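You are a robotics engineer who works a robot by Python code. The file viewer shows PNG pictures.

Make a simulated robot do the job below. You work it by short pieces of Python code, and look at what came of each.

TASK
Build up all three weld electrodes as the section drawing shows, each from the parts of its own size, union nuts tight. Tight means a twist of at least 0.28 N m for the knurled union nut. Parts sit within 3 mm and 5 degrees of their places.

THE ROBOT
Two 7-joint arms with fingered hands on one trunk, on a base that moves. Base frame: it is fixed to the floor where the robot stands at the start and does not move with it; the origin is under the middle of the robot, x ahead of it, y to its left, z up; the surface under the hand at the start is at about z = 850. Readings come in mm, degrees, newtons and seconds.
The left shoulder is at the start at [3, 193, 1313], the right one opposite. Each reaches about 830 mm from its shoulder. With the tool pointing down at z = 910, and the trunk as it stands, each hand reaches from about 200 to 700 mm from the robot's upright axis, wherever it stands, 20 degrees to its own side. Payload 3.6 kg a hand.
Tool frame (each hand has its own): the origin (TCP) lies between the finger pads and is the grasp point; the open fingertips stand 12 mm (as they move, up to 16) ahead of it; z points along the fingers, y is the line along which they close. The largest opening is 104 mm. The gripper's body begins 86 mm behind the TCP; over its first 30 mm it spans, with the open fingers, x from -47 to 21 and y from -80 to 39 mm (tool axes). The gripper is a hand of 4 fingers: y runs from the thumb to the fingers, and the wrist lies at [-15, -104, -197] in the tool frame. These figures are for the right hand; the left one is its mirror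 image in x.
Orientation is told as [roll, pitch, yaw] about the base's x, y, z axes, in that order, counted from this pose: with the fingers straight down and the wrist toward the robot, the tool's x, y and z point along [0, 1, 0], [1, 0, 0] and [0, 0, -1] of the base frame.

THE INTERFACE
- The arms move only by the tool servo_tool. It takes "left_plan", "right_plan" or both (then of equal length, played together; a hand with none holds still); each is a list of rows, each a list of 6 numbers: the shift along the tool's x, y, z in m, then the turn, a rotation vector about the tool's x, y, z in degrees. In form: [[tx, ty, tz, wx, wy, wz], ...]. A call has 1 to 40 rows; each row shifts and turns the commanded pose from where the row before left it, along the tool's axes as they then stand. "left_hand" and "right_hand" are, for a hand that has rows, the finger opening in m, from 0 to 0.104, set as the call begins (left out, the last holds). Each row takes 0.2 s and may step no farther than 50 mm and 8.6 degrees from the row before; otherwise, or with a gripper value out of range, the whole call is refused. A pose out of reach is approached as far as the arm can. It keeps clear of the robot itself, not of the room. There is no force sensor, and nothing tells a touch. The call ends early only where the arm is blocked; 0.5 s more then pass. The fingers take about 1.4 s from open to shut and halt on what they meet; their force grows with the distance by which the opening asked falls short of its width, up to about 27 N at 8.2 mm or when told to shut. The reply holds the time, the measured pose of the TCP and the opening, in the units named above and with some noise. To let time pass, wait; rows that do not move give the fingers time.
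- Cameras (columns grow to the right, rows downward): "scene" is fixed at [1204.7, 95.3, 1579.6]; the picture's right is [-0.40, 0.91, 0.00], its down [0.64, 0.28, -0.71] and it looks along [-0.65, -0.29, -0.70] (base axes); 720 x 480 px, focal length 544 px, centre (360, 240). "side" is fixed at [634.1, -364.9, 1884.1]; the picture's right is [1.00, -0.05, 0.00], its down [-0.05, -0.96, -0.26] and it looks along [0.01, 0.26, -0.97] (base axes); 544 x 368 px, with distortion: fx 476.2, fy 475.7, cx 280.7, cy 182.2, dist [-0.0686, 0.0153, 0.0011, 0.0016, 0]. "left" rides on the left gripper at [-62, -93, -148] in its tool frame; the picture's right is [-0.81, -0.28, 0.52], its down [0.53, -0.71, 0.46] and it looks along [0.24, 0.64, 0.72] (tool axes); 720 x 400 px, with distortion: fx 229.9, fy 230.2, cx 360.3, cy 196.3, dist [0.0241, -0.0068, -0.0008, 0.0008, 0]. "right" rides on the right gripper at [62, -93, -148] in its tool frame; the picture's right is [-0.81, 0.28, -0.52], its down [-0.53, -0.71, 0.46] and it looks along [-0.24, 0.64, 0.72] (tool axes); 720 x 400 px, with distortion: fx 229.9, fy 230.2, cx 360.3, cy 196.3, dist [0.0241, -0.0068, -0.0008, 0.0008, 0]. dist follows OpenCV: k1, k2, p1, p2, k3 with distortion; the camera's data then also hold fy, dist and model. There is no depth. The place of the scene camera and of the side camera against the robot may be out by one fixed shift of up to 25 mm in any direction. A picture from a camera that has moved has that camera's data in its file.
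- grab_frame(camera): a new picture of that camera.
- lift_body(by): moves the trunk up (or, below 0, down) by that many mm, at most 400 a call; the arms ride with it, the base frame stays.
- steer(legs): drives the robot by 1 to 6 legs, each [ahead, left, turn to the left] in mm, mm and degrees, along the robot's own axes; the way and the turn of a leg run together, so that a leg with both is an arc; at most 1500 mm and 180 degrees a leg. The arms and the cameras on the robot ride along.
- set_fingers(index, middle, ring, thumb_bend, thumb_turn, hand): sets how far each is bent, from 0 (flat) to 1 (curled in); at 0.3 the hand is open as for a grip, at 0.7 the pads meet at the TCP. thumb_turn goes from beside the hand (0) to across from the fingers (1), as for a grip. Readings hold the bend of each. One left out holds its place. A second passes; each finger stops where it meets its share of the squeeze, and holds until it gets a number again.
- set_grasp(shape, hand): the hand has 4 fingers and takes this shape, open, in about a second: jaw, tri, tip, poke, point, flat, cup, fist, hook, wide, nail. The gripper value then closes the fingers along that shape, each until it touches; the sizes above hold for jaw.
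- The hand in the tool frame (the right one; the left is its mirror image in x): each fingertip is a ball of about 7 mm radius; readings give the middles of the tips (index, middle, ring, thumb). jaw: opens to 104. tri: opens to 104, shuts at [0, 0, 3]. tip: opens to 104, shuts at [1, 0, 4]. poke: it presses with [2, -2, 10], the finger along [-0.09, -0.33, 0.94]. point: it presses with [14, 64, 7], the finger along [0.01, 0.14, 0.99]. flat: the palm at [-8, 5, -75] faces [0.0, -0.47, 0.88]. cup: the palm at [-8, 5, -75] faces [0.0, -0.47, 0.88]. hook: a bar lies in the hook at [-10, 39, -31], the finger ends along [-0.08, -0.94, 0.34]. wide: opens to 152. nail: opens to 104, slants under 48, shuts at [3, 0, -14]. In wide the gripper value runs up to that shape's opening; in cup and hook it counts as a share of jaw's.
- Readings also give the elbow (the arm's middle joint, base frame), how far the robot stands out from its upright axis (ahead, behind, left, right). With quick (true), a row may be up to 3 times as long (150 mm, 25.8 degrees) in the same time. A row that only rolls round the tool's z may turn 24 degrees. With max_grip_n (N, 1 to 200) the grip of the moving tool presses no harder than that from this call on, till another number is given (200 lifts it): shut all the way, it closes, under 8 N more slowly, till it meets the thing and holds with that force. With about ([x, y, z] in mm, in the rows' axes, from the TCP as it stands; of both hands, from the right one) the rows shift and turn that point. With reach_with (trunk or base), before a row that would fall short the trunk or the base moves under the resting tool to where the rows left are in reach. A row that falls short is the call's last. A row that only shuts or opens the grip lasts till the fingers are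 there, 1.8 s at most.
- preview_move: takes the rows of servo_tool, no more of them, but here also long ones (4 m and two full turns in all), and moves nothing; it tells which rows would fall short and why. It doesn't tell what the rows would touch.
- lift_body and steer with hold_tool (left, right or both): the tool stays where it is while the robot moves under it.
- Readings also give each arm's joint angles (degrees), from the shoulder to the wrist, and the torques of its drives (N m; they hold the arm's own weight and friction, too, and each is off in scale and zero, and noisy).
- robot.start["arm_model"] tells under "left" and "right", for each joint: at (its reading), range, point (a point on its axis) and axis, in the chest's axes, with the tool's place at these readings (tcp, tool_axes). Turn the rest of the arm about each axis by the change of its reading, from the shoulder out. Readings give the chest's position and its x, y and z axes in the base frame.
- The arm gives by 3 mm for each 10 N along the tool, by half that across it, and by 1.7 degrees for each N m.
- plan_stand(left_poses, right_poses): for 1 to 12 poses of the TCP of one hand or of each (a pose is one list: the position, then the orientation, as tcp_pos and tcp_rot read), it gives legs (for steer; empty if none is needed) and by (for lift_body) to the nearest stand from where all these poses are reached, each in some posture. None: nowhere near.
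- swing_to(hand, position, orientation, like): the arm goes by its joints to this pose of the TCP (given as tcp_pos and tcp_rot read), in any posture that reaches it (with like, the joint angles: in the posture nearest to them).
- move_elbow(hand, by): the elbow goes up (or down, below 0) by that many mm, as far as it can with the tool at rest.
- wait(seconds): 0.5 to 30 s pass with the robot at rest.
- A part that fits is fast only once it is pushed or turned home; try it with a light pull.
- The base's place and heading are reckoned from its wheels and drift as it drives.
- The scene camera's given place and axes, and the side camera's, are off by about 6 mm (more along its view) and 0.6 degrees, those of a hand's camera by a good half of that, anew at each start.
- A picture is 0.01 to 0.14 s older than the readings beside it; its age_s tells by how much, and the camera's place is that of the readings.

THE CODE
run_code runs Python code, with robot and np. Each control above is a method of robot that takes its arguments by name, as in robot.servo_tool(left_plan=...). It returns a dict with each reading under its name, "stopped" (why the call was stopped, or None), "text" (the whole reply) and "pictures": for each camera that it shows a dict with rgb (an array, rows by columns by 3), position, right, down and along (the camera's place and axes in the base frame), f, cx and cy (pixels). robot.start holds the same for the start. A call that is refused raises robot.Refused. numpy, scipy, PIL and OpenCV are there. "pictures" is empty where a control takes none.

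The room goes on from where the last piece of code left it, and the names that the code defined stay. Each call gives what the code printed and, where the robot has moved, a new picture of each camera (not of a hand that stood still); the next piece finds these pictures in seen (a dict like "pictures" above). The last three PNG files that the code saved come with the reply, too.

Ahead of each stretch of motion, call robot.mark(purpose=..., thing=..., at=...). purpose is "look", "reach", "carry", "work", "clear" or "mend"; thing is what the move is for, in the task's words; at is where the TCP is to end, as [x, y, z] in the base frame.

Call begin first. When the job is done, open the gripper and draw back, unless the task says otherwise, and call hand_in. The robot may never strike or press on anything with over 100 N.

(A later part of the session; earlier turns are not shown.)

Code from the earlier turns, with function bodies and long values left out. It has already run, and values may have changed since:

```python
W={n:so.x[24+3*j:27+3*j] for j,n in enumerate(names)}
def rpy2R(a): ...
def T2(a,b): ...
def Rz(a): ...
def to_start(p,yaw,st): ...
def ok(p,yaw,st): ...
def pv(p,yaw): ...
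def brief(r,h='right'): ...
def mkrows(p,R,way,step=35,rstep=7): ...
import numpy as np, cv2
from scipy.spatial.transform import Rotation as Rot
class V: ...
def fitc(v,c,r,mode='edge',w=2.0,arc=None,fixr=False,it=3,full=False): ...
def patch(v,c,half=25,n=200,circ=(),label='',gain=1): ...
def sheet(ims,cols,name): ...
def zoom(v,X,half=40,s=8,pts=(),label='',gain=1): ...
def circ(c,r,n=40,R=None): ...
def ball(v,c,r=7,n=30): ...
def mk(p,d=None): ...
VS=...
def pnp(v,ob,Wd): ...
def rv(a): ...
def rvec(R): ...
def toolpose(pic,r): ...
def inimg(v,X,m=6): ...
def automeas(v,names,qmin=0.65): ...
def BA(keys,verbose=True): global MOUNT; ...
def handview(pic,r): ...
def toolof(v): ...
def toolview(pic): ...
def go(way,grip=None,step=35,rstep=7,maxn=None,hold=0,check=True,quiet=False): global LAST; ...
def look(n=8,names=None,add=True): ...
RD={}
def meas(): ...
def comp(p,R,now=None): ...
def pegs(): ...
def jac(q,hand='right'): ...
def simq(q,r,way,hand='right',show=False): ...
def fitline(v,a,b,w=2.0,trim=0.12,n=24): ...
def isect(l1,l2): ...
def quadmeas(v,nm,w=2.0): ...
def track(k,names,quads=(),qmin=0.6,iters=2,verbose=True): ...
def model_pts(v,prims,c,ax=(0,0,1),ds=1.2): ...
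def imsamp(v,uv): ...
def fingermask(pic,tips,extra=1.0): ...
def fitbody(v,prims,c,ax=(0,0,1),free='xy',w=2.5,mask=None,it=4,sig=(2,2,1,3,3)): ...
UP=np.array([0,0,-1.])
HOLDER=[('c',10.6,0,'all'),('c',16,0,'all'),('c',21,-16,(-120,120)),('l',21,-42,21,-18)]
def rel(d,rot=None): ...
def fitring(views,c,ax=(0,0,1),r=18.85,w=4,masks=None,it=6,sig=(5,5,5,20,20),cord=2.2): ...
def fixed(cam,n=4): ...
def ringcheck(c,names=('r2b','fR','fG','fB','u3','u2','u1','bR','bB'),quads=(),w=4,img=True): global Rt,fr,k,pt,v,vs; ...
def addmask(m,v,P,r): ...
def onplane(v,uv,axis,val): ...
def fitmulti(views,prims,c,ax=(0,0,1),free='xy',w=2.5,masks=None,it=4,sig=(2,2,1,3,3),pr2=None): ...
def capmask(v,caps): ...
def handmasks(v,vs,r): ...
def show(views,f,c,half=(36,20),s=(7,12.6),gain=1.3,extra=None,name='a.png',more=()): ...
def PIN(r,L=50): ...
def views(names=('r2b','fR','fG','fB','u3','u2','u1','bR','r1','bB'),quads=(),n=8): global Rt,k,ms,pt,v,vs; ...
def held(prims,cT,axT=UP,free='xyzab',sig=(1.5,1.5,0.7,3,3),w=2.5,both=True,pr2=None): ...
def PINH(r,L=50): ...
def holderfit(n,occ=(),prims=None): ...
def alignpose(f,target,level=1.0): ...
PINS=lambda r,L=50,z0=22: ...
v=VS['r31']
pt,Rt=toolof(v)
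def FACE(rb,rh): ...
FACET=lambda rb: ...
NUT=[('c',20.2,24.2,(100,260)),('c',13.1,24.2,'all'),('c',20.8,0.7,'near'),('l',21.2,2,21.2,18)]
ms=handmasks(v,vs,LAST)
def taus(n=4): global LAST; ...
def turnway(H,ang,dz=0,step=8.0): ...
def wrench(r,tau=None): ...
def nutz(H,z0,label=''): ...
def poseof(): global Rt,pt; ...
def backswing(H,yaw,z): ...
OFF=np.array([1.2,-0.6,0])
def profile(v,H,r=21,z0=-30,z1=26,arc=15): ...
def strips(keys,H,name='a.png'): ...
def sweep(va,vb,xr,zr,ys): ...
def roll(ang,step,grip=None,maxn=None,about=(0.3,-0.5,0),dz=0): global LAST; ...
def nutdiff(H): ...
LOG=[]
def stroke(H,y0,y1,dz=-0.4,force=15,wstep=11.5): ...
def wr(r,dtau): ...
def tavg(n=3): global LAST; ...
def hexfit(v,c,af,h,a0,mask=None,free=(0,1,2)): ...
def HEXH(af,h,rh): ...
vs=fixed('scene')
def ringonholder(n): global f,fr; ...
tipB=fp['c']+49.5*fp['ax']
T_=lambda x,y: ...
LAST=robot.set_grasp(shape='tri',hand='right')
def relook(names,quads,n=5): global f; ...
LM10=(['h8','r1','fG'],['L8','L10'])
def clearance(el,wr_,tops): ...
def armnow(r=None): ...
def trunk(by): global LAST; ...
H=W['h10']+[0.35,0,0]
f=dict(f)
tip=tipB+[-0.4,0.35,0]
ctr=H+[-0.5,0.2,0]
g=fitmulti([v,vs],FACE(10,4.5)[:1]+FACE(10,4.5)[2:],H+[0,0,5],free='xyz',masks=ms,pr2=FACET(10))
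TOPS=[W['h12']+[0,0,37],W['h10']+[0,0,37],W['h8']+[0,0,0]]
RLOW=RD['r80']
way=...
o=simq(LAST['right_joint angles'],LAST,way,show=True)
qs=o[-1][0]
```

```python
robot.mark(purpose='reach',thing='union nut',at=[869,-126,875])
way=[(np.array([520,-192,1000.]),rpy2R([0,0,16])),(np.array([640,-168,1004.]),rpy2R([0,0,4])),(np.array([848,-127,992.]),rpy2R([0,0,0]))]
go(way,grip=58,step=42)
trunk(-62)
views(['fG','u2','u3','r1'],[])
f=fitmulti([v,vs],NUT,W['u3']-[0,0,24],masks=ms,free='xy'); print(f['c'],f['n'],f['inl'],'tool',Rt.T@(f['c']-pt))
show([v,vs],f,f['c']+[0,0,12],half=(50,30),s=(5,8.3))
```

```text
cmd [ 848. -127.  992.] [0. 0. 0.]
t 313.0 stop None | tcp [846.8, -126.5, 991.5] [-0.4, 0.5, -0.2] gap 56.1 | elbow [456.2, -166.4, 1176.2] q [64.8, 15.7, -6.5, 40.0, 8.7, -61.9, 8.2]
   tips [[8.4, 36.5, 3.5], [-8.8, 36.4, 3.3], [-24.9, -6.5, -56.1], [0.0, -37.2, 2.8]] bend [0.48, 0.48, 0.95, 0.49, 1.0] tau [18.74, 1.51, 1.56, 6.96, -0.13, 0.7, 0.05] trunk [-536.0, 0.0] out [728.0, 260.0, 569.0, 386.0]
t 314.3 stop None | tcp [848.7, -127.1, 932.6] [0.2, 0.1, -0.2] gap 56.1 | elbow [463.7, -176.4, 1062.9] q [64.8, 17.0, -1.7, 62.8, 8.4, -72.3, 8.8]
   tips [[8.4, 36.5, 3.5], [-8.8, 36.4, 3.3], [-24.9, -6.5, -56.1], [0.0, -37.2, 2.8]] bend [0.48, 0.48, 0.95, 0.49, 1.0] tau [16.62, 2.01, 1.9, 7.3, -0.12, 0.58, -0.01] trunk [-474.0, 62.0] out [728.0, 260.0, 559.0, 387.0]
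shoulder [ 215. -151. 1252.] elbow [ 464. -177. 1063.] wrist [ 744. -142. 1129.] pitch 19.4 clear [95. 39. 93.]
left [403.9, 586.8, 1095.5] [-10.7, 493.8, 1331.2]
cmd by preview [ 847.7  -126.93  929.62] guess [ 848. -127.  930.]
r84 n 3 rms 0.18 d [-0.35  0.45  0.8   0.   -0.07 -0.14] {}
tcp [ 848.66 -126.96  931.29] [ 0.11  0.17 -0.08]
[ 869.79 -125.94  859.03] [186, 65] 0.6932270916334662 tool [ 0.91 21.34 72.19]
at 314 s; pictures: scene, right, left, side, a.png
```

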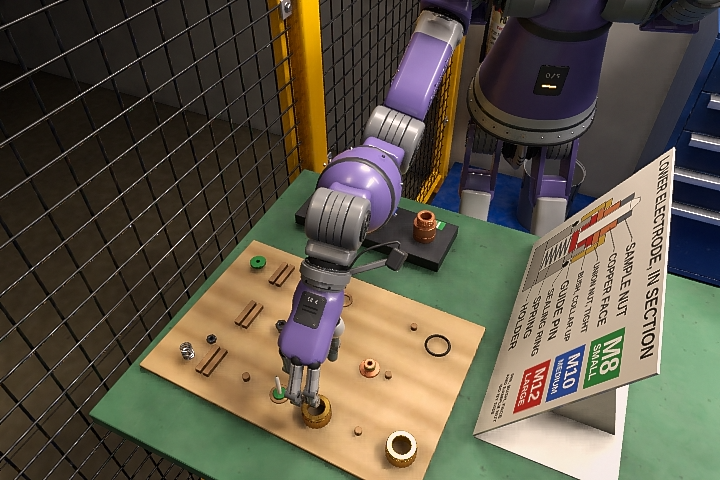

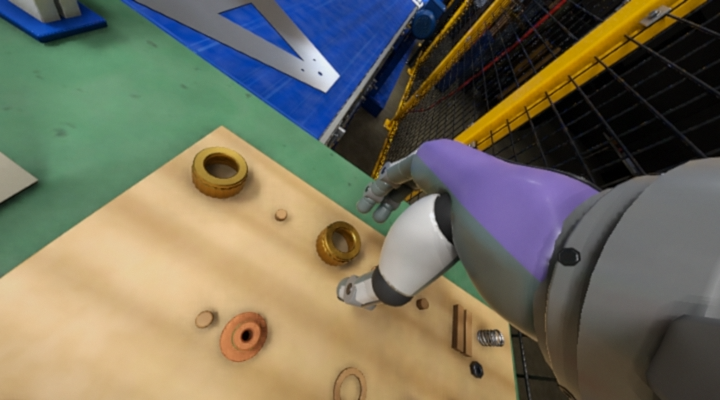

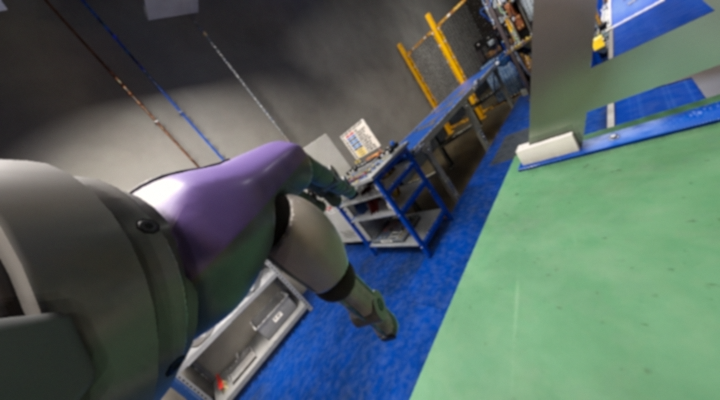

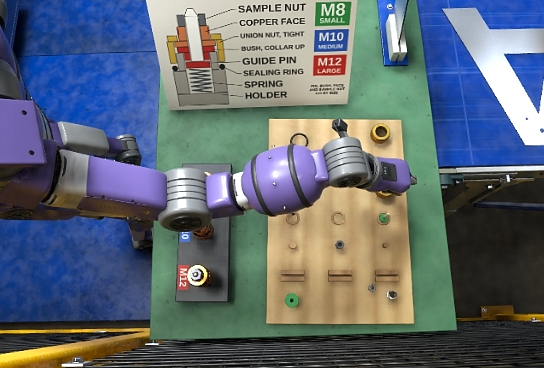

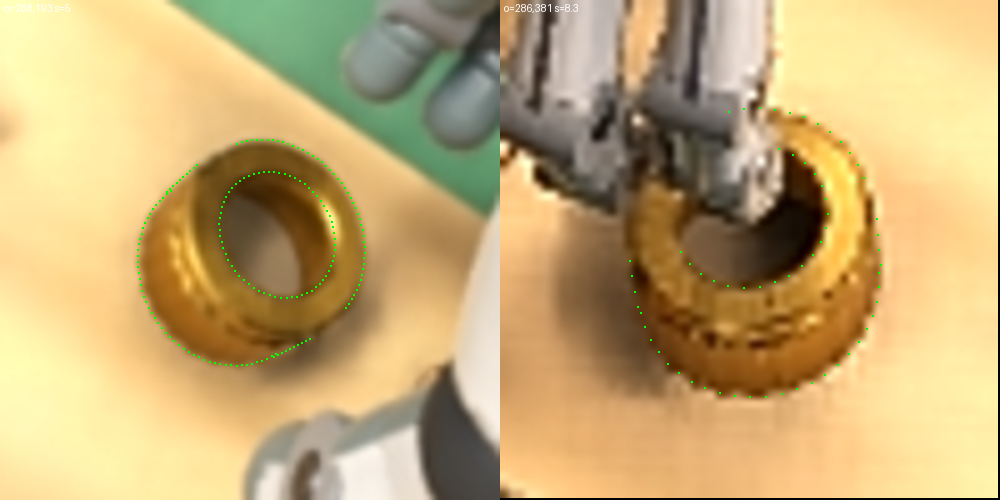

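```python
base=f['c'].copy(); base[2]=859.0
Rg=rpy2R([0,0,0]); tgt=base+[0,0,12.3]-Rg@np.array([0,0.5,3.5])
a=comp(tgt+[0,0,24],Rg,(pt,Rt)); b=comp(tgt,Rg,(pt,Rt))
go([a+(22,),b+(12,)])
views(['fG','u2','r1'],[])
f=held(NUT,Rt.T@(base-pt),Rt.T@[0,0,1],free='xy',both=False); armnow()
show([v,vs],dict(P=[f['P'][0],f['P'][0]]),f['c']+[0,0,12],half=(50,30),s=(5,8.3))
```

```text
cmd [ 868.6 -126.   873.5] [-0.1 -0.2  0.1]
t 315.6 stop None | tcp [868.4, -126.4, 873.4] [-0.2, -0.2, -0.1] gap 56.1 | elbow [473.4, -167.7, 1071.6] q [68.4, 15.6, -2.7, 46.5, 7.6, -58.7, 7.6]
   tips [[8.4, 36.5, 3.5], [-8.8, 36.4, 3.3], [-24.9, -6.5, -56.1], [0.0, -37.2, 2.8]] bend [0.48, 0.48, 0.95, 0.49, 1.0] tau [16.89, 2.22, 2.02, 7.1, -0.11, 0.52, 0.0] trunk [-474.0, 62.0] out [748.0, 260.0, 558.0, 390.0]
r85 n 1 rms 0.02 d [-0.76  0.31 -0.3  -0.02 -0.07 -0.03] {}
tcp [ 868.07 -125.5   873.07] [-0.2  -0.15 -0.1 ]
held [ 869.33 -126.45  859.  ] tool [-0.9   1.22 14.08] [-0.003, 0.003, -1.0] [139] 0.58
shoulder [ 216. -152. 1249.] elbow [ 474. -167. 1071.] wrist [ 762. -141. 1071.] pitch 19.8 clear [109.  49.  95.]
at 316 s; pictures: scene, right, side, a.png
```

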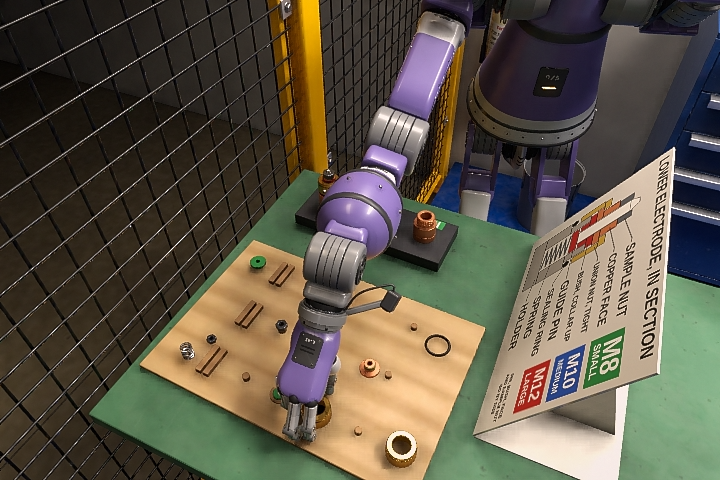

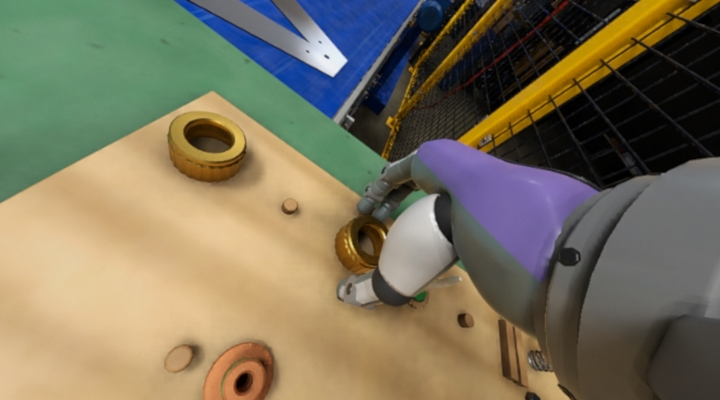

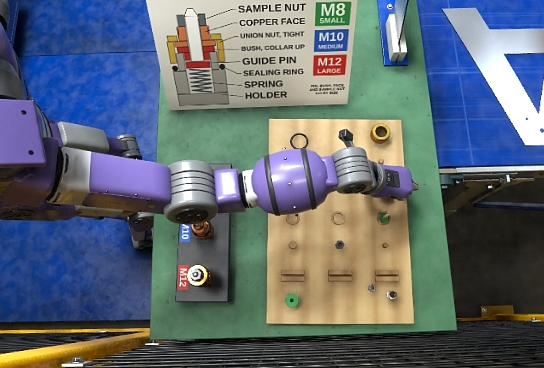

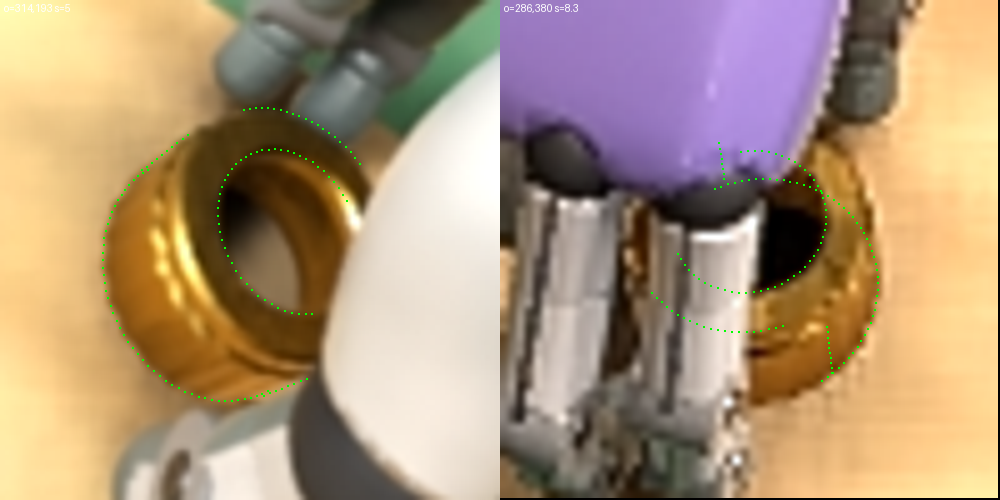

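```python
go([rel([0.6,-0.5,1.3])],grip=0,maxn=12,hold=1,check=False)
robot.mark(purpose='carry',thing='union nut',at=[471,-201,940])
go([rel([0,0,14])+(14,),rel([-24,0,52])+(24,)])
views(['fG','u2','r1'],[])
f=held(NUT,(0,0.5,15.8),UP,free='xyab')
show([v,vs],f,f['c']+[0,0,12],half=(50,30),s=(5,8.3)); armnow()
```

```text
cmd [ 869.2 -126.5  874.8] [-0.1 -0.2  0.1]
t 316.4 stop None | tcp [868.5, -127.9, 874.7] [-0.2, -0.1, -0.2] gap 40.4 | elbow [475.3, -166.5, 1071.1] q [68.6, 15.6, -2.7, 46.3, 7.6, -58.8, 7.6]
   tips [[8.7, 25.9, 3.7], [-8.9, 27.4, 4.0], [-24.9, -6.5, -56.1], [0.2, -28.4, 2.7]] bend [0.55, 0.55, 0.95, 0.52, 1.0] tau [17.44, 1.88, 2.09, 6.99, -0.08, 0.6, 0.0] trunk [-474.0, 62.0] out [743.0, 260.0, 558.0, 391.0]
cmd [ 845.2 -126.5  926.8] [-0.1 -0.2  0.1]
t 317.5 stop None | tcp [843.8, -126.0, 927.0] [-0.2, -0.2, -0.2] gap 34.9 | elbow [462.0, -179.7, 1052.0] q [63.8, 17.0, -1.7, 65.2, 8.1, -72.9, 9.3]
   tips [[8.9, 24.0, 4.0], [-8.6, 24.7, 3.4], [-25.2, -6.8, -62.5], [-0.2, -26.0, 3.1]] bend [0.57, 0.56, 1.0, 0.56, 1.0] tau [17.42, 3.12, 2.39, 7.28, 0.06, 0.75, -0.05] trunk [-474.0, 62.0] out [719.0, 260.0, 558.0, 384.0]
r86 n 2 rms 0.07 d [-0.51 -0.25  0.94  0.11 -0.08 -0.2 ] {}
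tcp [ 845.11 -125.42  925.81] [-0.26 -0.21 -0.  ]
held [ 845.17 -127.    910.01] tool [-1.5  -0.   15.81] [0.072, 0.016, -0.997] [117, 71] 0.66
shoulder [ 216. -152. 1249.] elbow [ 460. -179. 1054.] wrist [ 738. -141. 1124.] pitch 19.8 clear [88. 30. 87.]
at 317 s; pictures: scene, right, side, a.png
```

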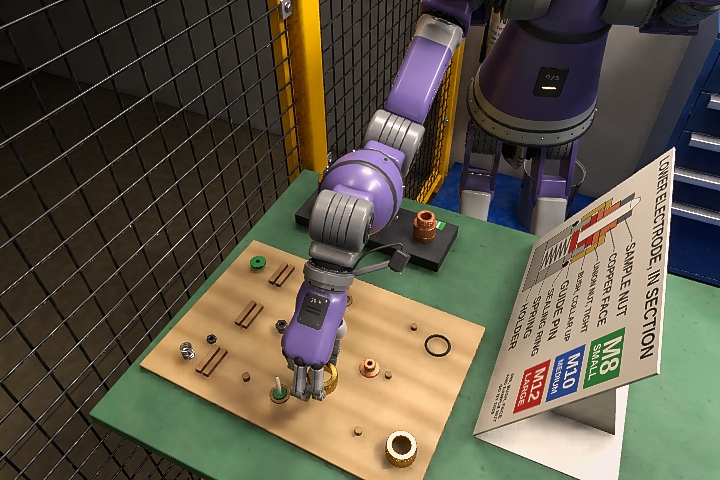

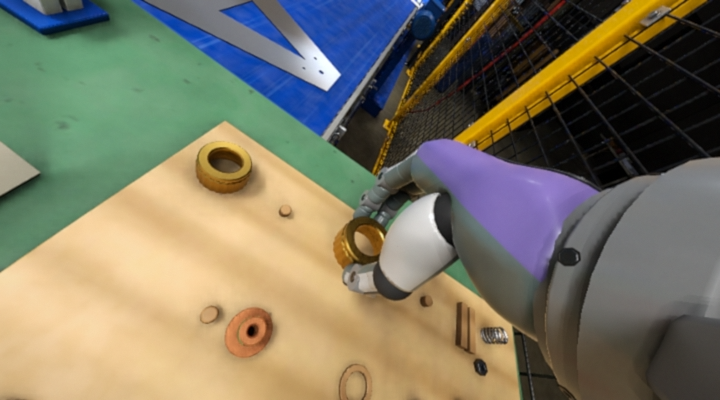

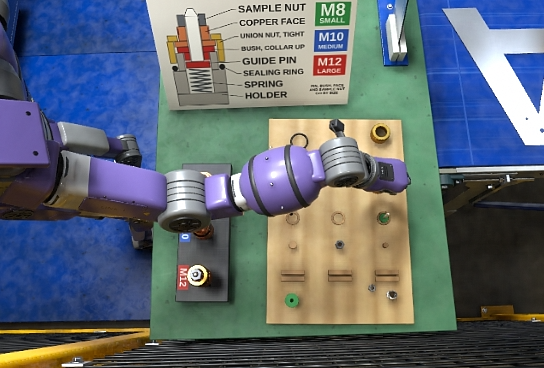

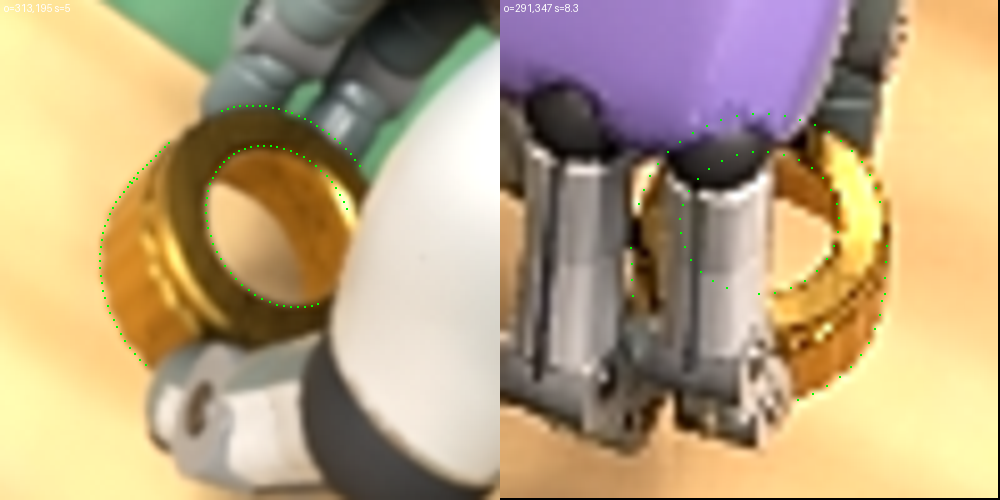

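```python
cTn=np.array([-0.7,0.2,15.8])
trunk(62)
Rp=rpy2R([0,0,28]); pp=np.r_[H[:2],tipB[2]]+[0,0,5]-Rp@cTn+[-0.3,-0.2,-0.5]
way=[(np.array([740,-142,997.]),rpy2R([0,0,2])),(np.array([600,-172,1001.]),rpy2R([0,0,8])),(np.array([510,-194,997.]),rpy2R([0,0,22])),(pp,Rp,20)]
o=simq(LAST['right_joint angles'],LAST,[w[:2] for w in way],show=True)
if min(e[1] for q,e,w in o)>-335:
    go(way)
    views(*LM10)
    f=held(NUT,cTn,UP,free='xyab'); print('off',f['c']-H,f['ax'])
    show([v,vs],f,f['c']+[0,0,6],half=(50,30),s=(5,8.3))
```

```text
t 318.8 stop None | tcp [843.0, -127.1, 985.4] [-0.2, 0.3, 0.1] gap 34.9 | elbow [450.6, -163.2, 1169.9] q [63.0, 14.2, -2.0, 41.8, 5.6, -62.0, 6.4]
   tips [[8.9, 24.0, 4.0], [-8.6, 24.7, 3.4], [-25.4, -5.8, -65.9], [-0.2, -26.0, 3.1]] bend [0.57, 0.56, 1.0, 0.56, 1.0] tau [20.1, 2.12, 1.49, 7.66, 0.01, 0.7, 0.02] trunk [-536.0, 0.0] out [719.0, 260.0, 569.0, 385.0]
shoulder [ 175. -163. 1313.] elbow [ 454. -166. 1169.] wrist [ 742. -142. 1183.] pitch 6.8 clear [182. 145. 188.]
left [403.9, 586.4, 1154.8] [-29.3, 503.0, 1351.5]
cmd by preview [ 845.31 -126.71  988.88] guess [ 845.23 -126.48  988.81]
[ 740. -142.  997.] q [ 39.  17.   2.  87.   9. -83.   8.] elbow [ 376. -206. 1076.] wrist [ 636. -161. 1194.]
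[ 600. -172. 1001.] q [ 15.  20.  12. 121.  19. -94.   6.] elbow [ 270. -254. 1029.] wrist [ 499. -201. 1198.]
[ 510. -194.  997.] q [ -3.  22.  24. 135.  36. -93.  -6.] elbow [ 186. -291. 1027.] wrist [ 419. -247. 1194.]
[ 470. -201.  985.] q [-12.  20.  30. 139.  43. -90. -13.] elbow [ 140. -298. 1033.] wrist [ 385. -263. 1182.]
cmd [ 470.2 -200.5  984.8] [ 0.  0. 28.]
t 322.2 stop None | tcp [469.4, -199.9, 986.9] [0.1, 0.5, 28.0] gap 34.9 | elbow [145.5, -303.3, 1034.7] q [-12.0, 21.6, 29.2, 138.7, 43.4, -90.4, -11.6]
   tips [[8.9, 24.0, 4.0], [-8.6, 24.7, 3.4], [-25.2, -3.8, -66.2], [1.3, -26.7, 2.4]] bend [0.57, 0.57, 1.0, 0.56, 1.0] tau [3.05, 5.34, 3.23, 5.59, 0.33, 0.69, 0.01] trunk [-536.0, 0.0] out [479.0, 260.0, 569.0, 409.0]
r87 n 11 rms 0.16 d [ 0.52 -0.22  0.36 -0.02  0.05  0.05] {}
tcp [ 470.06 -200.57  987.23] [ 0.04  0.43 27.95]
held [ 470.18 -202.06  971.42] tool [-1.39 -0.47 15.8 ] [0.082, 0.045, -0.996] [116, 37] 0.65
off [-0.87 -1.23 43.2 ] [0.01 0.1  1.  ]
at 322 s; pictures: scene, right, left, side, a.png
```

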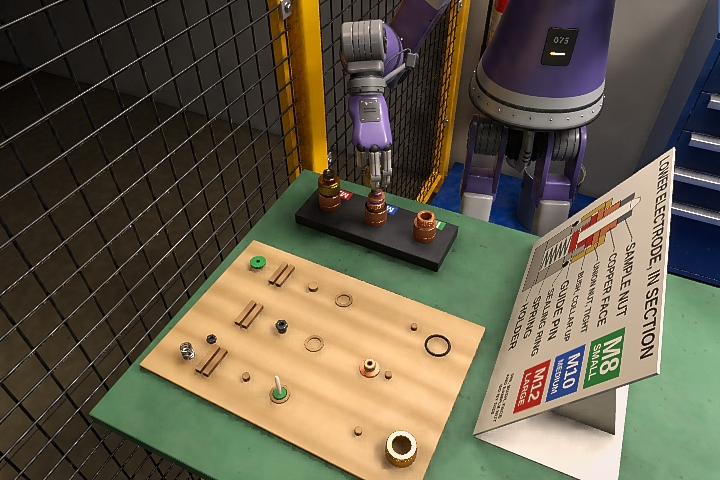

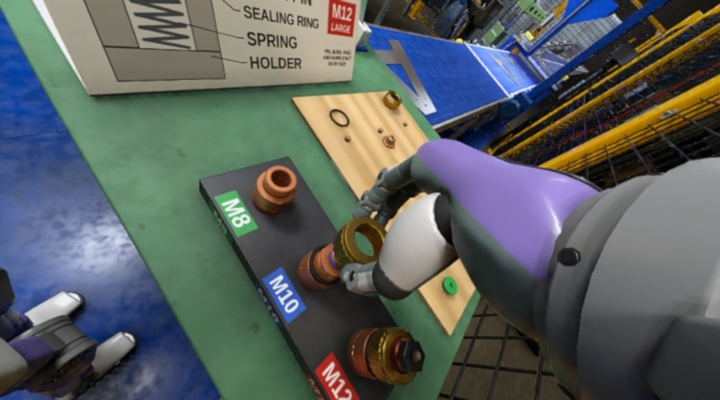

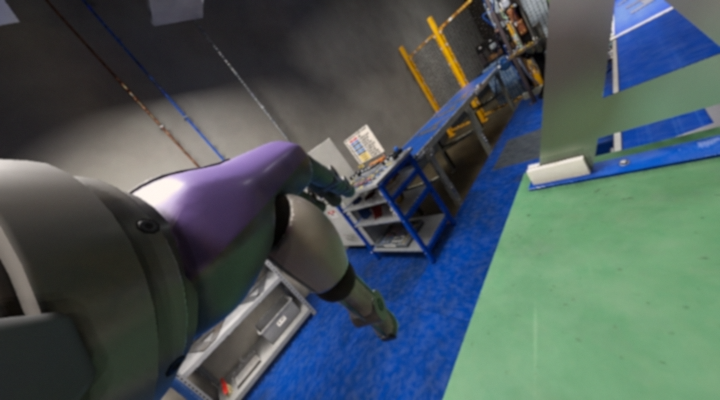

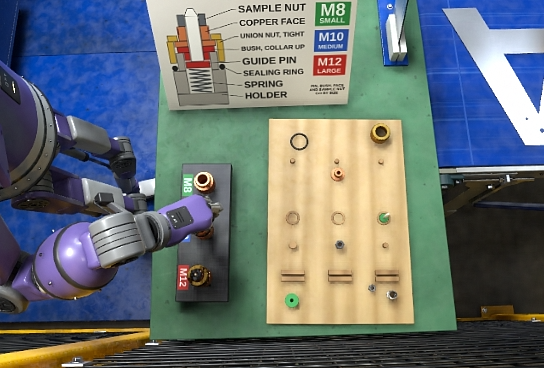

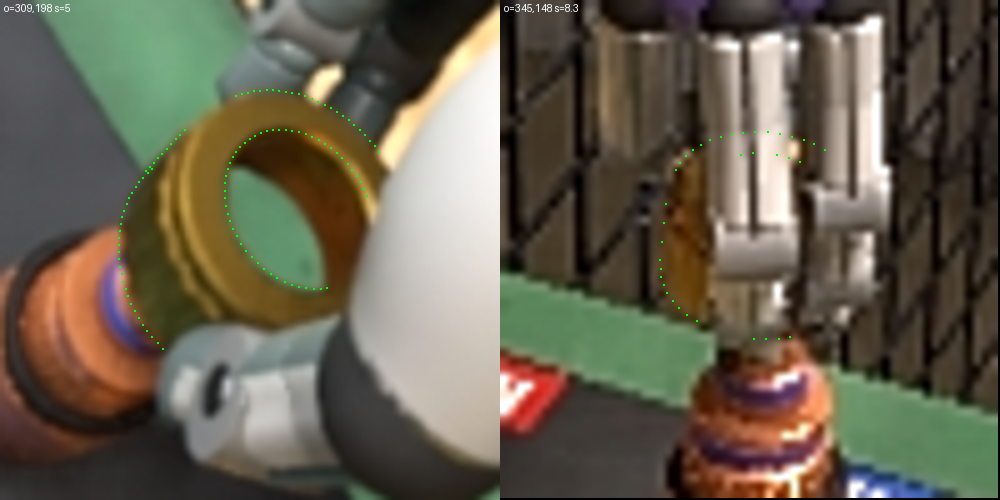

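```python
for kk,z in (('r85',14.1),('r86',15.8),('r87',15.8)):
    vv=VS[kk]; p_,R_=toolof(vv); m_=handmasks(vv,vs,RD[kk])[0]
    for fr_ in ('xyab','xyzab'):
        g=fitmulti([vv],NUT,p_+R_@np.array([-0.8,0.5,z]),R_@UP,free=fr_,masks=[m_],sig=(3,3,3,10,10),it=6)
        print(kk,fr_,R_.T@(g['c']-p_),np.round(R_.T@g['ax'],3).tolist(),g['n'],'%.2f'%g['inl'])
tv=[toolview(VS[kk].pic) for kk in ('r85','r86','r87')]
sheet([zoom(x,[0,0,3],42,5.5,gain=1.4) for x in tv],3,'a.png')
```

```text
r85 xyab [-0.71  1.38 14.1 ] [-0.017, -0.009, -1.0] [140] 0.62
r85 xyzab [-1.26  2.62 16.49] [-0.03, -0.004, -1.0] [142] 0.78
r86 xyab [-1.54 -0.2  15.8 ] [0.074, 0.023, -0.997] [117] 0.68
r86 xyzab [-2.25  1.88 18.86] [0.059, 0.011, -0.998] [120] 0.83
r87 xyab [-1.36 -0.51 15.81] [0.082, 0.045, -0.996] [116] 0.62
r87 xyzab [-2.02  1.81 18.71] [0.058, 0.02, -0.998] [119] 0.66
at 322 s; pictures: a.png
```

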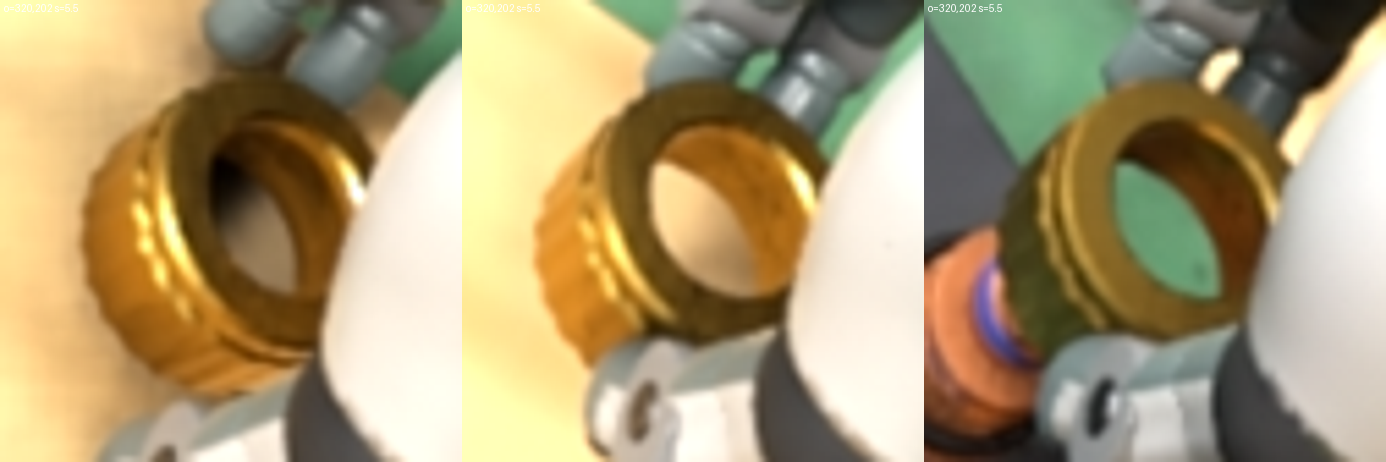

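```python
z=H[2]-5+15.8
ys=[28,35,42,50,35,10,-15,-40,-60,-75,-85,-95,-60,-20,20,40]
o=simq(LAST['right_joint angles'],LAST,[(np.r_[H[:2],z],[0,0,y]) for y in ys])
for y,(q,e,w) in zip(ys,o): print(y,np.round(q),np.round(e),np.round(w))
print([(j['range']) for j in robot.start['arm_model']['right']['joints']] if 'joints' in robot.start['arm_model']['right'] else robot.start['arm_model']['right'])
print(OFF, [ (np.round(r['right_tcp_rot'][2]),np.round(r['right_elbow'][1])) for r,_ in LOG])
```

```text
28 [-16.  18.  27. 133.  40. -81. -18.] [ 117. -289. 1032.] [ 386. -263. 1136.]
35 [-15.  21.  27. 131.  46. -81. -23.] [ 124. -304. 1038.] [ 394. -273. 1136.]
42 [-15.  24.  27. 128.  52. -81. -29.] [ 131. -317. 1044.] [ 403. -282. 1136.]
50 [-14.  27.  26. 126.  58. -82. -35.] [ 142. -330. 1050.] [ 415. -291. 1136.]
35 [-16.  21.  27. 131.  46. -81. -23.] [ 124. -304. 1038.] [ 394. -273. 1136.]
10 [-14.   9.  24. 137.  23. -83.  -5.] [ 107. -246. 1018.] [ 371. -234. 1136.]
-15 [-11.  -2.  20. 140.  -4. -86.  11.] [ 108. -177. 1007.] [ 366. -188. 1136.]
-40 [ -5. -13.  16. 137. -29. -89.  26.] [ 124. -111. 1008.] [ 381. -145. 1136.]
-60 [  1. -19.  15. 132. -46. -93.  39.] [ 147.  -69. 1015.] [ 406. -118. 1136.]
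-75 [  7. -23.  16. 128. -57. -97.  50.] [ 170.  -47. 1022.] [ 430. -104. 1136.]
-85 [  11.  -24.   18.  124.  -62. -100.   57.] [ 186.  -35. 1027.] [ 447.  -98. 1136.]
-95 [  15.  -25.   20.  121.  -67. -103.   64.] [ 204.  -26. 1033.] [ 465.  -95. 1136.]
-60 [  1. -20.  15. 132. -46. -93.  39.] [ 148.  -69. 1015.] [ 406. -118. 1136.]
-20 [ -9.  -5.  19. 139.  -9. -87.  14.] [ 110. -162. 1006.] [ 368. -179. 1136.]
20 [-15.  14.  26. 135.  32. -82. -12.] [ 111. -271. 1026.] [ 378. -251. 1136.]
40 [-15.  23.  27. 129.  50. -81. -27.] [ 129. -314. 1042.] [ 401. -279. 1136.]
{'at': [30.94, 28.37, 5.14, 110.38, 29.05, -97.47, 5.31], 'range': [[-66.0, 170.0], [-23.0, 147.0], [-147.0, 147.0], [2.0, 144.0], [-164.0, 164.0], [-115.0, 115.0], [-172.0, 172.0]], 'point': [[20.0, -124.6, 0.0], [20.0, -192.6, 0.0], [62.3, -237.1, -70.6], [185.4, -343.2, -219.5], [263.6, -348.5, -162.9], [385.6, -330.6, -10.7], [423.6, -330.6, -50.4]], 'axis': [[0.0, -1.0, 0.0], [-0.8577, 0.0, -0.5141], [0.4524, -0.4752, -0.7547], [-0.3201, -0.8763, 0.36], [0.6227, 0.0917, 0.777], [0.0668, -0.9957, 0.064], [0.692, 0.0001, -0.7219]], 'slides': [False, False, False, False, False, False, False], 'tcp': [512.6, -315.6, -194.3], 'tool_axes': [[0.0001, 1.0, 0.0001], [0.993, -0.0001, 0.1181], [0.1181, 0.0001, -0.993]]}
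[ 1.2 -0.6  0. ] [(np.float64(-82.0), np.float64(-220.0)), (np.float64(-82.0), np.float64(-218.0)), (np.float64(-82.0), np.float64(-219.0)), (np.float64(-82.0), np.float64(-223.0)), (np.float64(-82.0), np.float64(-217.0)), (np.float64(-82.0), np.float64(-223.0)), (np.float64(-82.0), np.float64(-221.0)), (np.float64(-82.0), np.float64(-222.0)), (np.float64(-82.0), np.float64(-224.0)), (np.float64(-82.0), np.float64(-222.0)), (np.float64(-82.0), np.float64(-224.0)), (np.float64(-82.0), np.float64(-225.0)), (np.float64(-82.0), np.float64(-223.0)), (np.float64(-82.0), np.float64(-224.0)), (np.float64(-82.0), np.float64(-225.0)), (np.float64(-81.0), np.float64(-224.0))]
at 322 s; pictures: none, as the robot has not moved
```

```python
aT=np.array([0.088,0.035,-1]); aT/=np.linalg.norm(aT); cTn=np.array([-1.3,-0.2,15.8])
def levelpose(target,yaw,aT,cT):
    """commanded pose that holds the part upright with its base at target"""
    R0_=rpy2R([0,0,yaw]); a=R0_@aT; w_=np.cross(a,[0,0,1]); Rn=Rot.from_rotvec(w_/max(np.linalg.norm(w_),1e-9)*np.arcsin(np.linalg.norm(w_))).as_matrix()@R0_
    return comp(np.array(target,float)-Rn@cT,Rn,(pt,Rt))
ctr=H+[-0.3,0.1,0]
go([levelpose(ctr+[0,0,30],34,aT,cTn)+(8,),levelpose(ctr+[0,0,13],40,aT,cTn)+(8,)])
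views(*LM10)
f=held(NUT,cTn,aT,free='xyab',sig=(2,2,1,6,6)); print('off',f['c']-H,f['ax'])
fh=holderfit('h10',[(f['c']+[0,0,2],f['c']+[0,0,22],23)],[('c',21,-16,(-120,120)),('c',21,-50,'near'),('l',21,-48,21,-18)])
show([v,vs],f,f['c']+[0,0,0],half=(50,30),s=(5,8.3),extra=[model_pts(x,HOLDER[2:],H)[0] for x in (v,vs)])
```

```text
cmd [ 470.7 -201.   954.7] [ 4.9 -2.4 40. ]
t 323.6 stop None | tcp [470.8, -200.7, 955.5] [5.1, -2.2, 40.0] gap 34.9 | elbow [137.7, -310.8, 1037.1] q [-13.2, 22.2, 31.3, 128.3, 57.2, -85.4, -27.4]
   tips [[8.9, 24.0, 4.0], [-8.6, 24.7, 3.4], [-25.2, -3.8, -66.2], [1.3, -26.7, 2.4]] bend [0.57, 0.57, 1.0, 0.56, 1.0] tau [3.05, 6.12, 3.58, 5.71, 0.61, 0.57, -0.01] trunk [-536.0, 0.0] out [479.0, 260.0, 569.0, 453.0]
r88 n 10 rms 0.08 d [ 0.54 -0.49 -0.49  0.04 -0.01  0.02] {}
tcp [ 471.1  -200.56  956.62] [ 5.09 -2.24 39.95]
held [ 471.1  -200.92  940.77] tool [-1.68 -0.85 15.74] [0.101, 0.064, -0.993] [118, 48] 0.65
off [ 0.05 -0.09 12.55] [0.01 0.03 1.  ]
holder fit-map [ 0.77 -0.02  0.  ] [120] 0.65 tool [-2.98 -1.02 28.23]
at 324 s; pictures: scene, right, side, a.png
```

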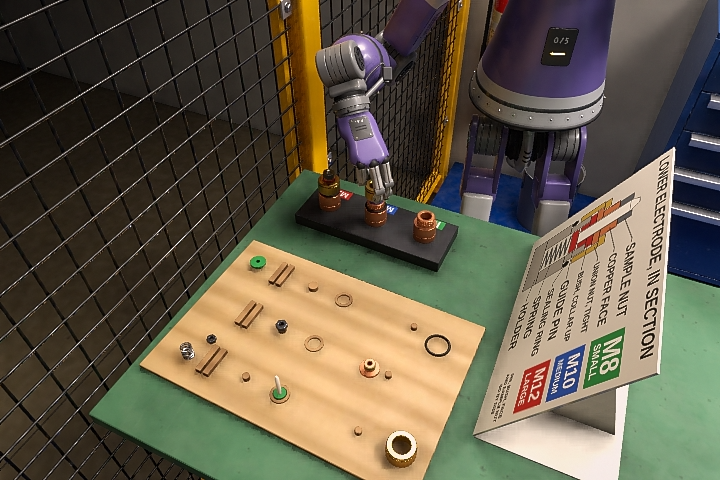

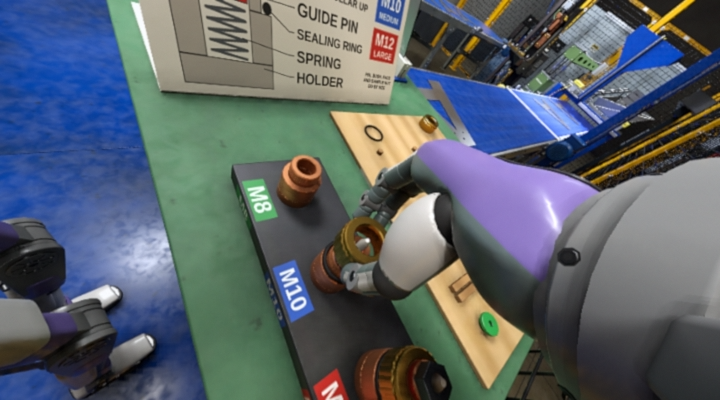

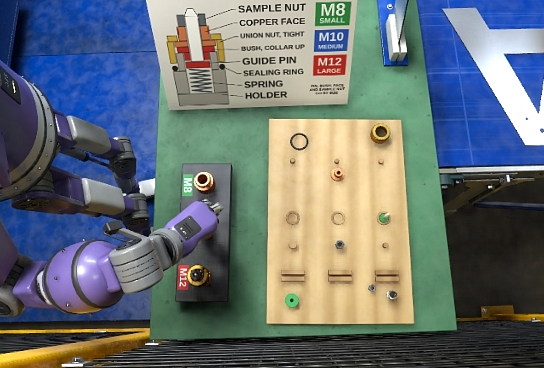

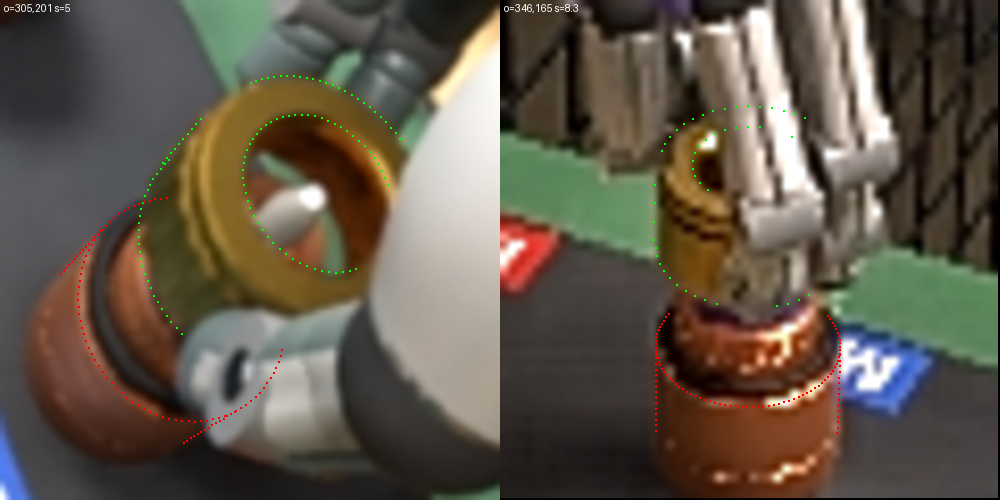

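```python
ctr=H+[0.1,0.1,0]
go([alignpose(f,ctr+[0,0,8],0.6)+(4.5,),alignpose(f,ctr+[0,0,-4.5],0.6)+(3.2,)])
cprev=f['cT'].copy(); aprev=f['aT'].copy()
views(*LM10)
f=held(NUT,cprev,aprev,free='xyab',sig=(2,2,1,6,6)); print('off',f['c']-H,f['ax'])
print('nutdiff',nutdiff(H),'nutz',nutz(H,-4.5))
show([v,vs],f,f['c']+[0,0,3],half=(50,30),s=(5,8.3),extra=[model_pts(x,HOLDER[2:],H)[0] for x in (v,vs)])
```

```text
cmd [ 470.7 -201.   937.6] [ 5.3 -3.3 40. ]
t 325.2 stop None | tcp [469.3, -201.5, 937.8] [5.4, -2.7, 40.0] gap 34.9 | elbow [131.4, -306.8, 1035.7] q [-14.3, 21.0, 30.7, 126.0, 56.9, -82.7, -30.2]
   tips [[8.7, 22.9, 3.9], [-9.1, 23.4, 4.2], [-25.2, -3.8, -66.2], [1.3, -26.7, 2.4]] bend [0.57, 0.57, 1.0, 0.56, 1.0] tau [2.53, 5.62, 3.83, 6.8, 0.58, 0.73, 0.04] trunk [-536.0, 0.0] out [479.0, 260.0, 569.0, 454.0]
r89 n 10 rms 0.17 d [ 1.07 -1.51 -0.08  0.02  0.02  0.06] {'h8': [0.5, -0.5]}
tcp [ 470.79 -200.85  939.5 ] [ 5.42 -2.76 39.92]
held [ 470.74 -201.59  923.65] tool [-2.03 -1.28 15.69] [0.1, 0.063, -0.993] [115, 48] 0.64
off [-0.31 -0.76 -4.58] [0.01 0.01 1.  ]
nutdiff 35.3000000000005 nutz -5.34221849959647
at 325 s; pictures: scene, right, side, a.png
```

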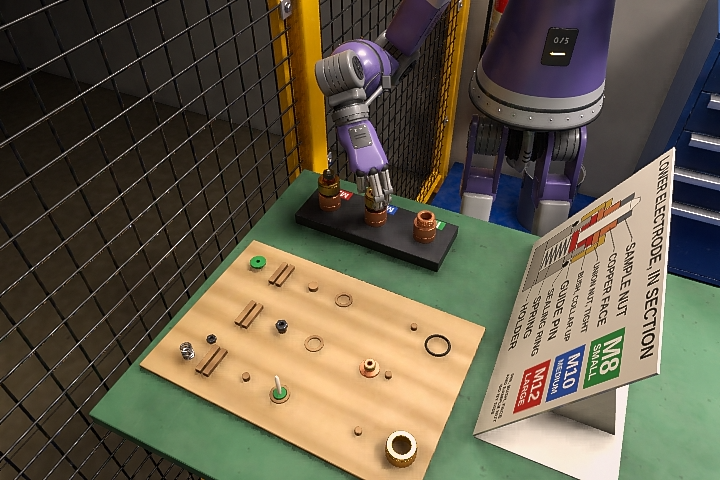

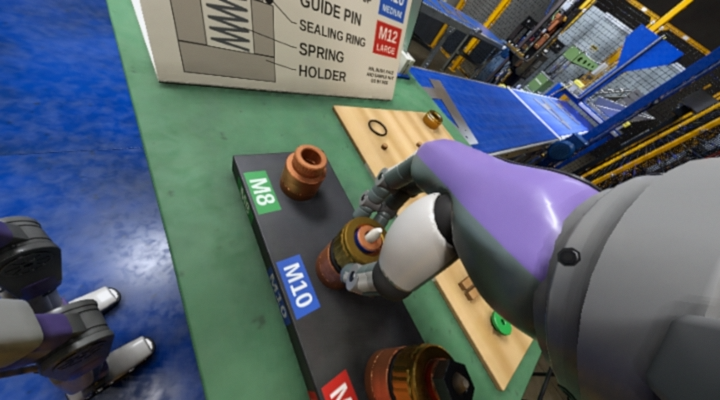

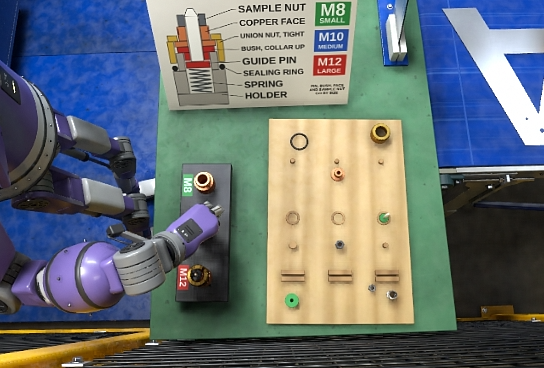

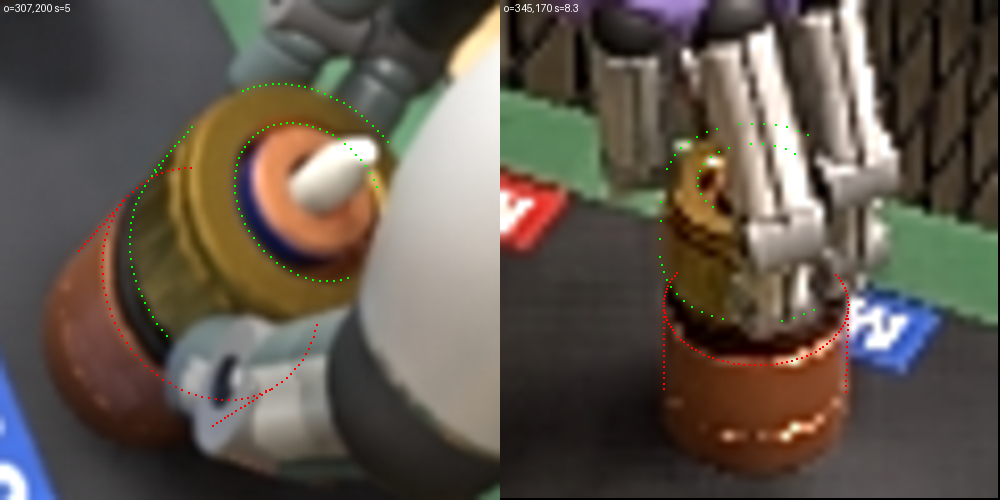

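```python
robot.mark(purpose='work',thing='union nut',at=[471,-201,935])
LOG12=LOG; LOG=[]
go(turnway(H,-110,-1.2),rstep=8.5)
views(['h8'],['L8','L10','L12'])
f=held(NUT,f['cT'],f['aT'],free='xyab',sig=(2,2,1,6,6)); print('off',f['c']-H,f['ax'])
print('nutdiff',nutdiff(H),'nutz',nutz(H,-5))
show([v,vs],f,f['c']+[0,0,3],half=(50,30),s=(5,8.3),extra=[model_pts(x,HOLDER[2:],H)[0] for x in (v,vs)])
```

```text
cmd [ 471.  -200.8  936.4] [  5.3  -3.3 -70. ]
t 328.4 stop None | tcp [471.5, -200.9, 939.6] [5.4, -3.4, -70.3] gap 35.3 | elbow [151.1, -184.4, 1001.7] q [-3.2, 2.6, -1.2, 131.9, -40.3, -108.7, 71.0]
   tips [[8.7, 22.9, 3.9], [-9.5, 24.4, 3.8], [-25.2, -3.8, -66.2], [-0.1, -26.2, 3.4]] bend [0.57, 0.56, 1.0, 0.55, 1.0] tau [3.72, -1.16, 0.31, 5.5, -0.25, 0.02, -0.04] trunk [-536.0, 0.0] out [479.0, 260.0, 569.0, 369.0]
r90 n 2 rms 0.08 d [-0.1   0.07 -0.49 -0.01 -0.   -0.01] {}
tcp [ 471.71 -200.23  939.66] [  5.33  -3.42 -70.33]
held [ 471.71 -200.34  923.8 ] tool [-1.5  -0.85 15.76] [0.086, 0.072, -0.994] [117, 79] 0.64
off [ 0.66  0.5  -4.42] [-0.   -0.01  1.  ]
nutdiff 33.90000000000048 nutz -5.521713240221857
at 328 s; pictures: scene, right, side, a.png
```

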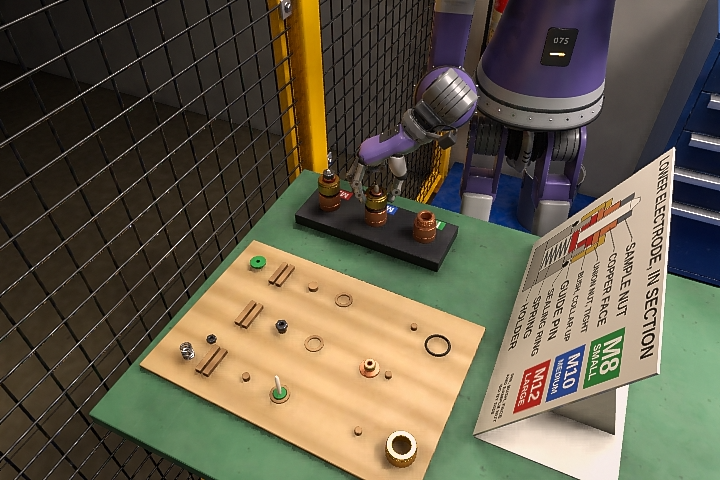

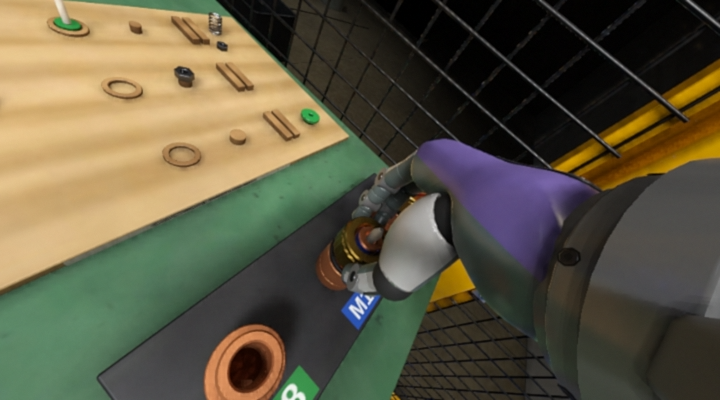

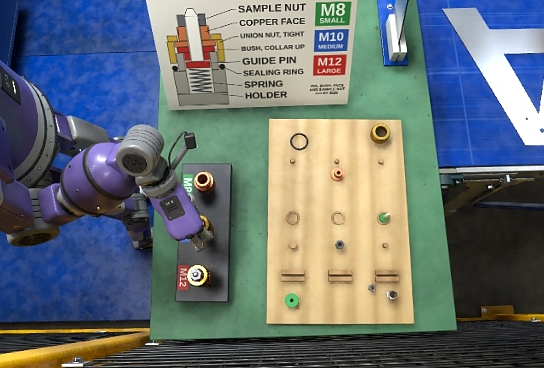

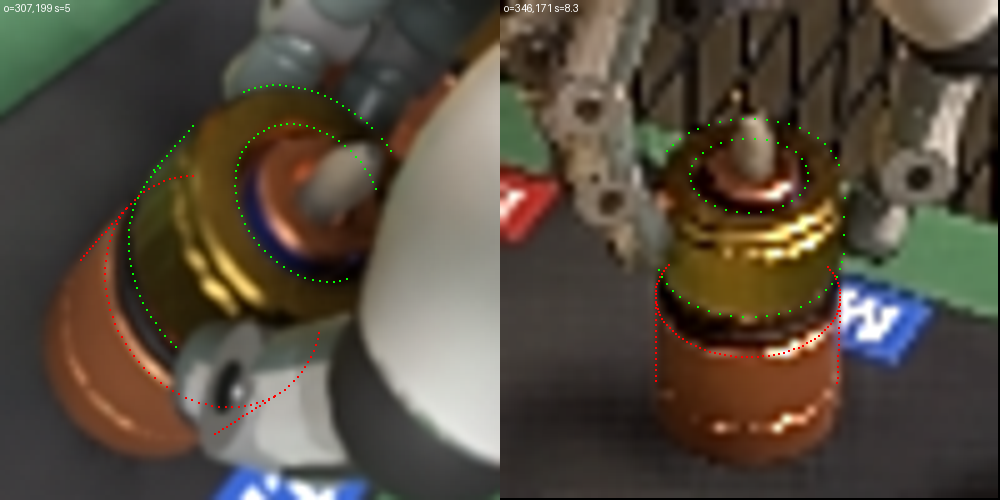

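```python
ys=[-40,-10,20,30,40,50,55]
o=simq(LAST['right_joint angles'],LAST,[(np.r_[H[:2],938],[0,0,y]) for y in ys])
for y,(q,e,w) in zip(ys,o): print(y,np.round(q),np.round(e),np.round(w))
```

```text
-40 [  -9.   13.    2.  138.  -18. -101.   52.] [ 140. -248. 1013.] [ 381. -145. 1135.]
-10 [-19.  26.   9. 140.   6. -83.  37.] [ 120. -324. 1049.] [ 366. -197. 1135.]
20 [-27.  41.  16. 135.  34. -64.  16.] [ 129. -395. 1107.] [ 378. -251. 1135.]
30 [-29.  47.  17. 133.  44. -58.   6.] [ 140. -415. 1129.] [ 388. -266. 1135.]
40 [-31.  53.  18. 130.  55. -53.  -5.] [ 155. -432. 1151.] [ 401. -279. 1135.]
50 [-32.  58.  18. 126.  66. -50. -17.] [ 172. -444. 1172.] [ 415. -291. 1135.]
55 [-31.  60.  17. 124.  71. -49. -24.] [ 182. -448. 1180.] [ 423. -295. 1135.]
at 328 s; pictures: none, as the robot has not moved
```

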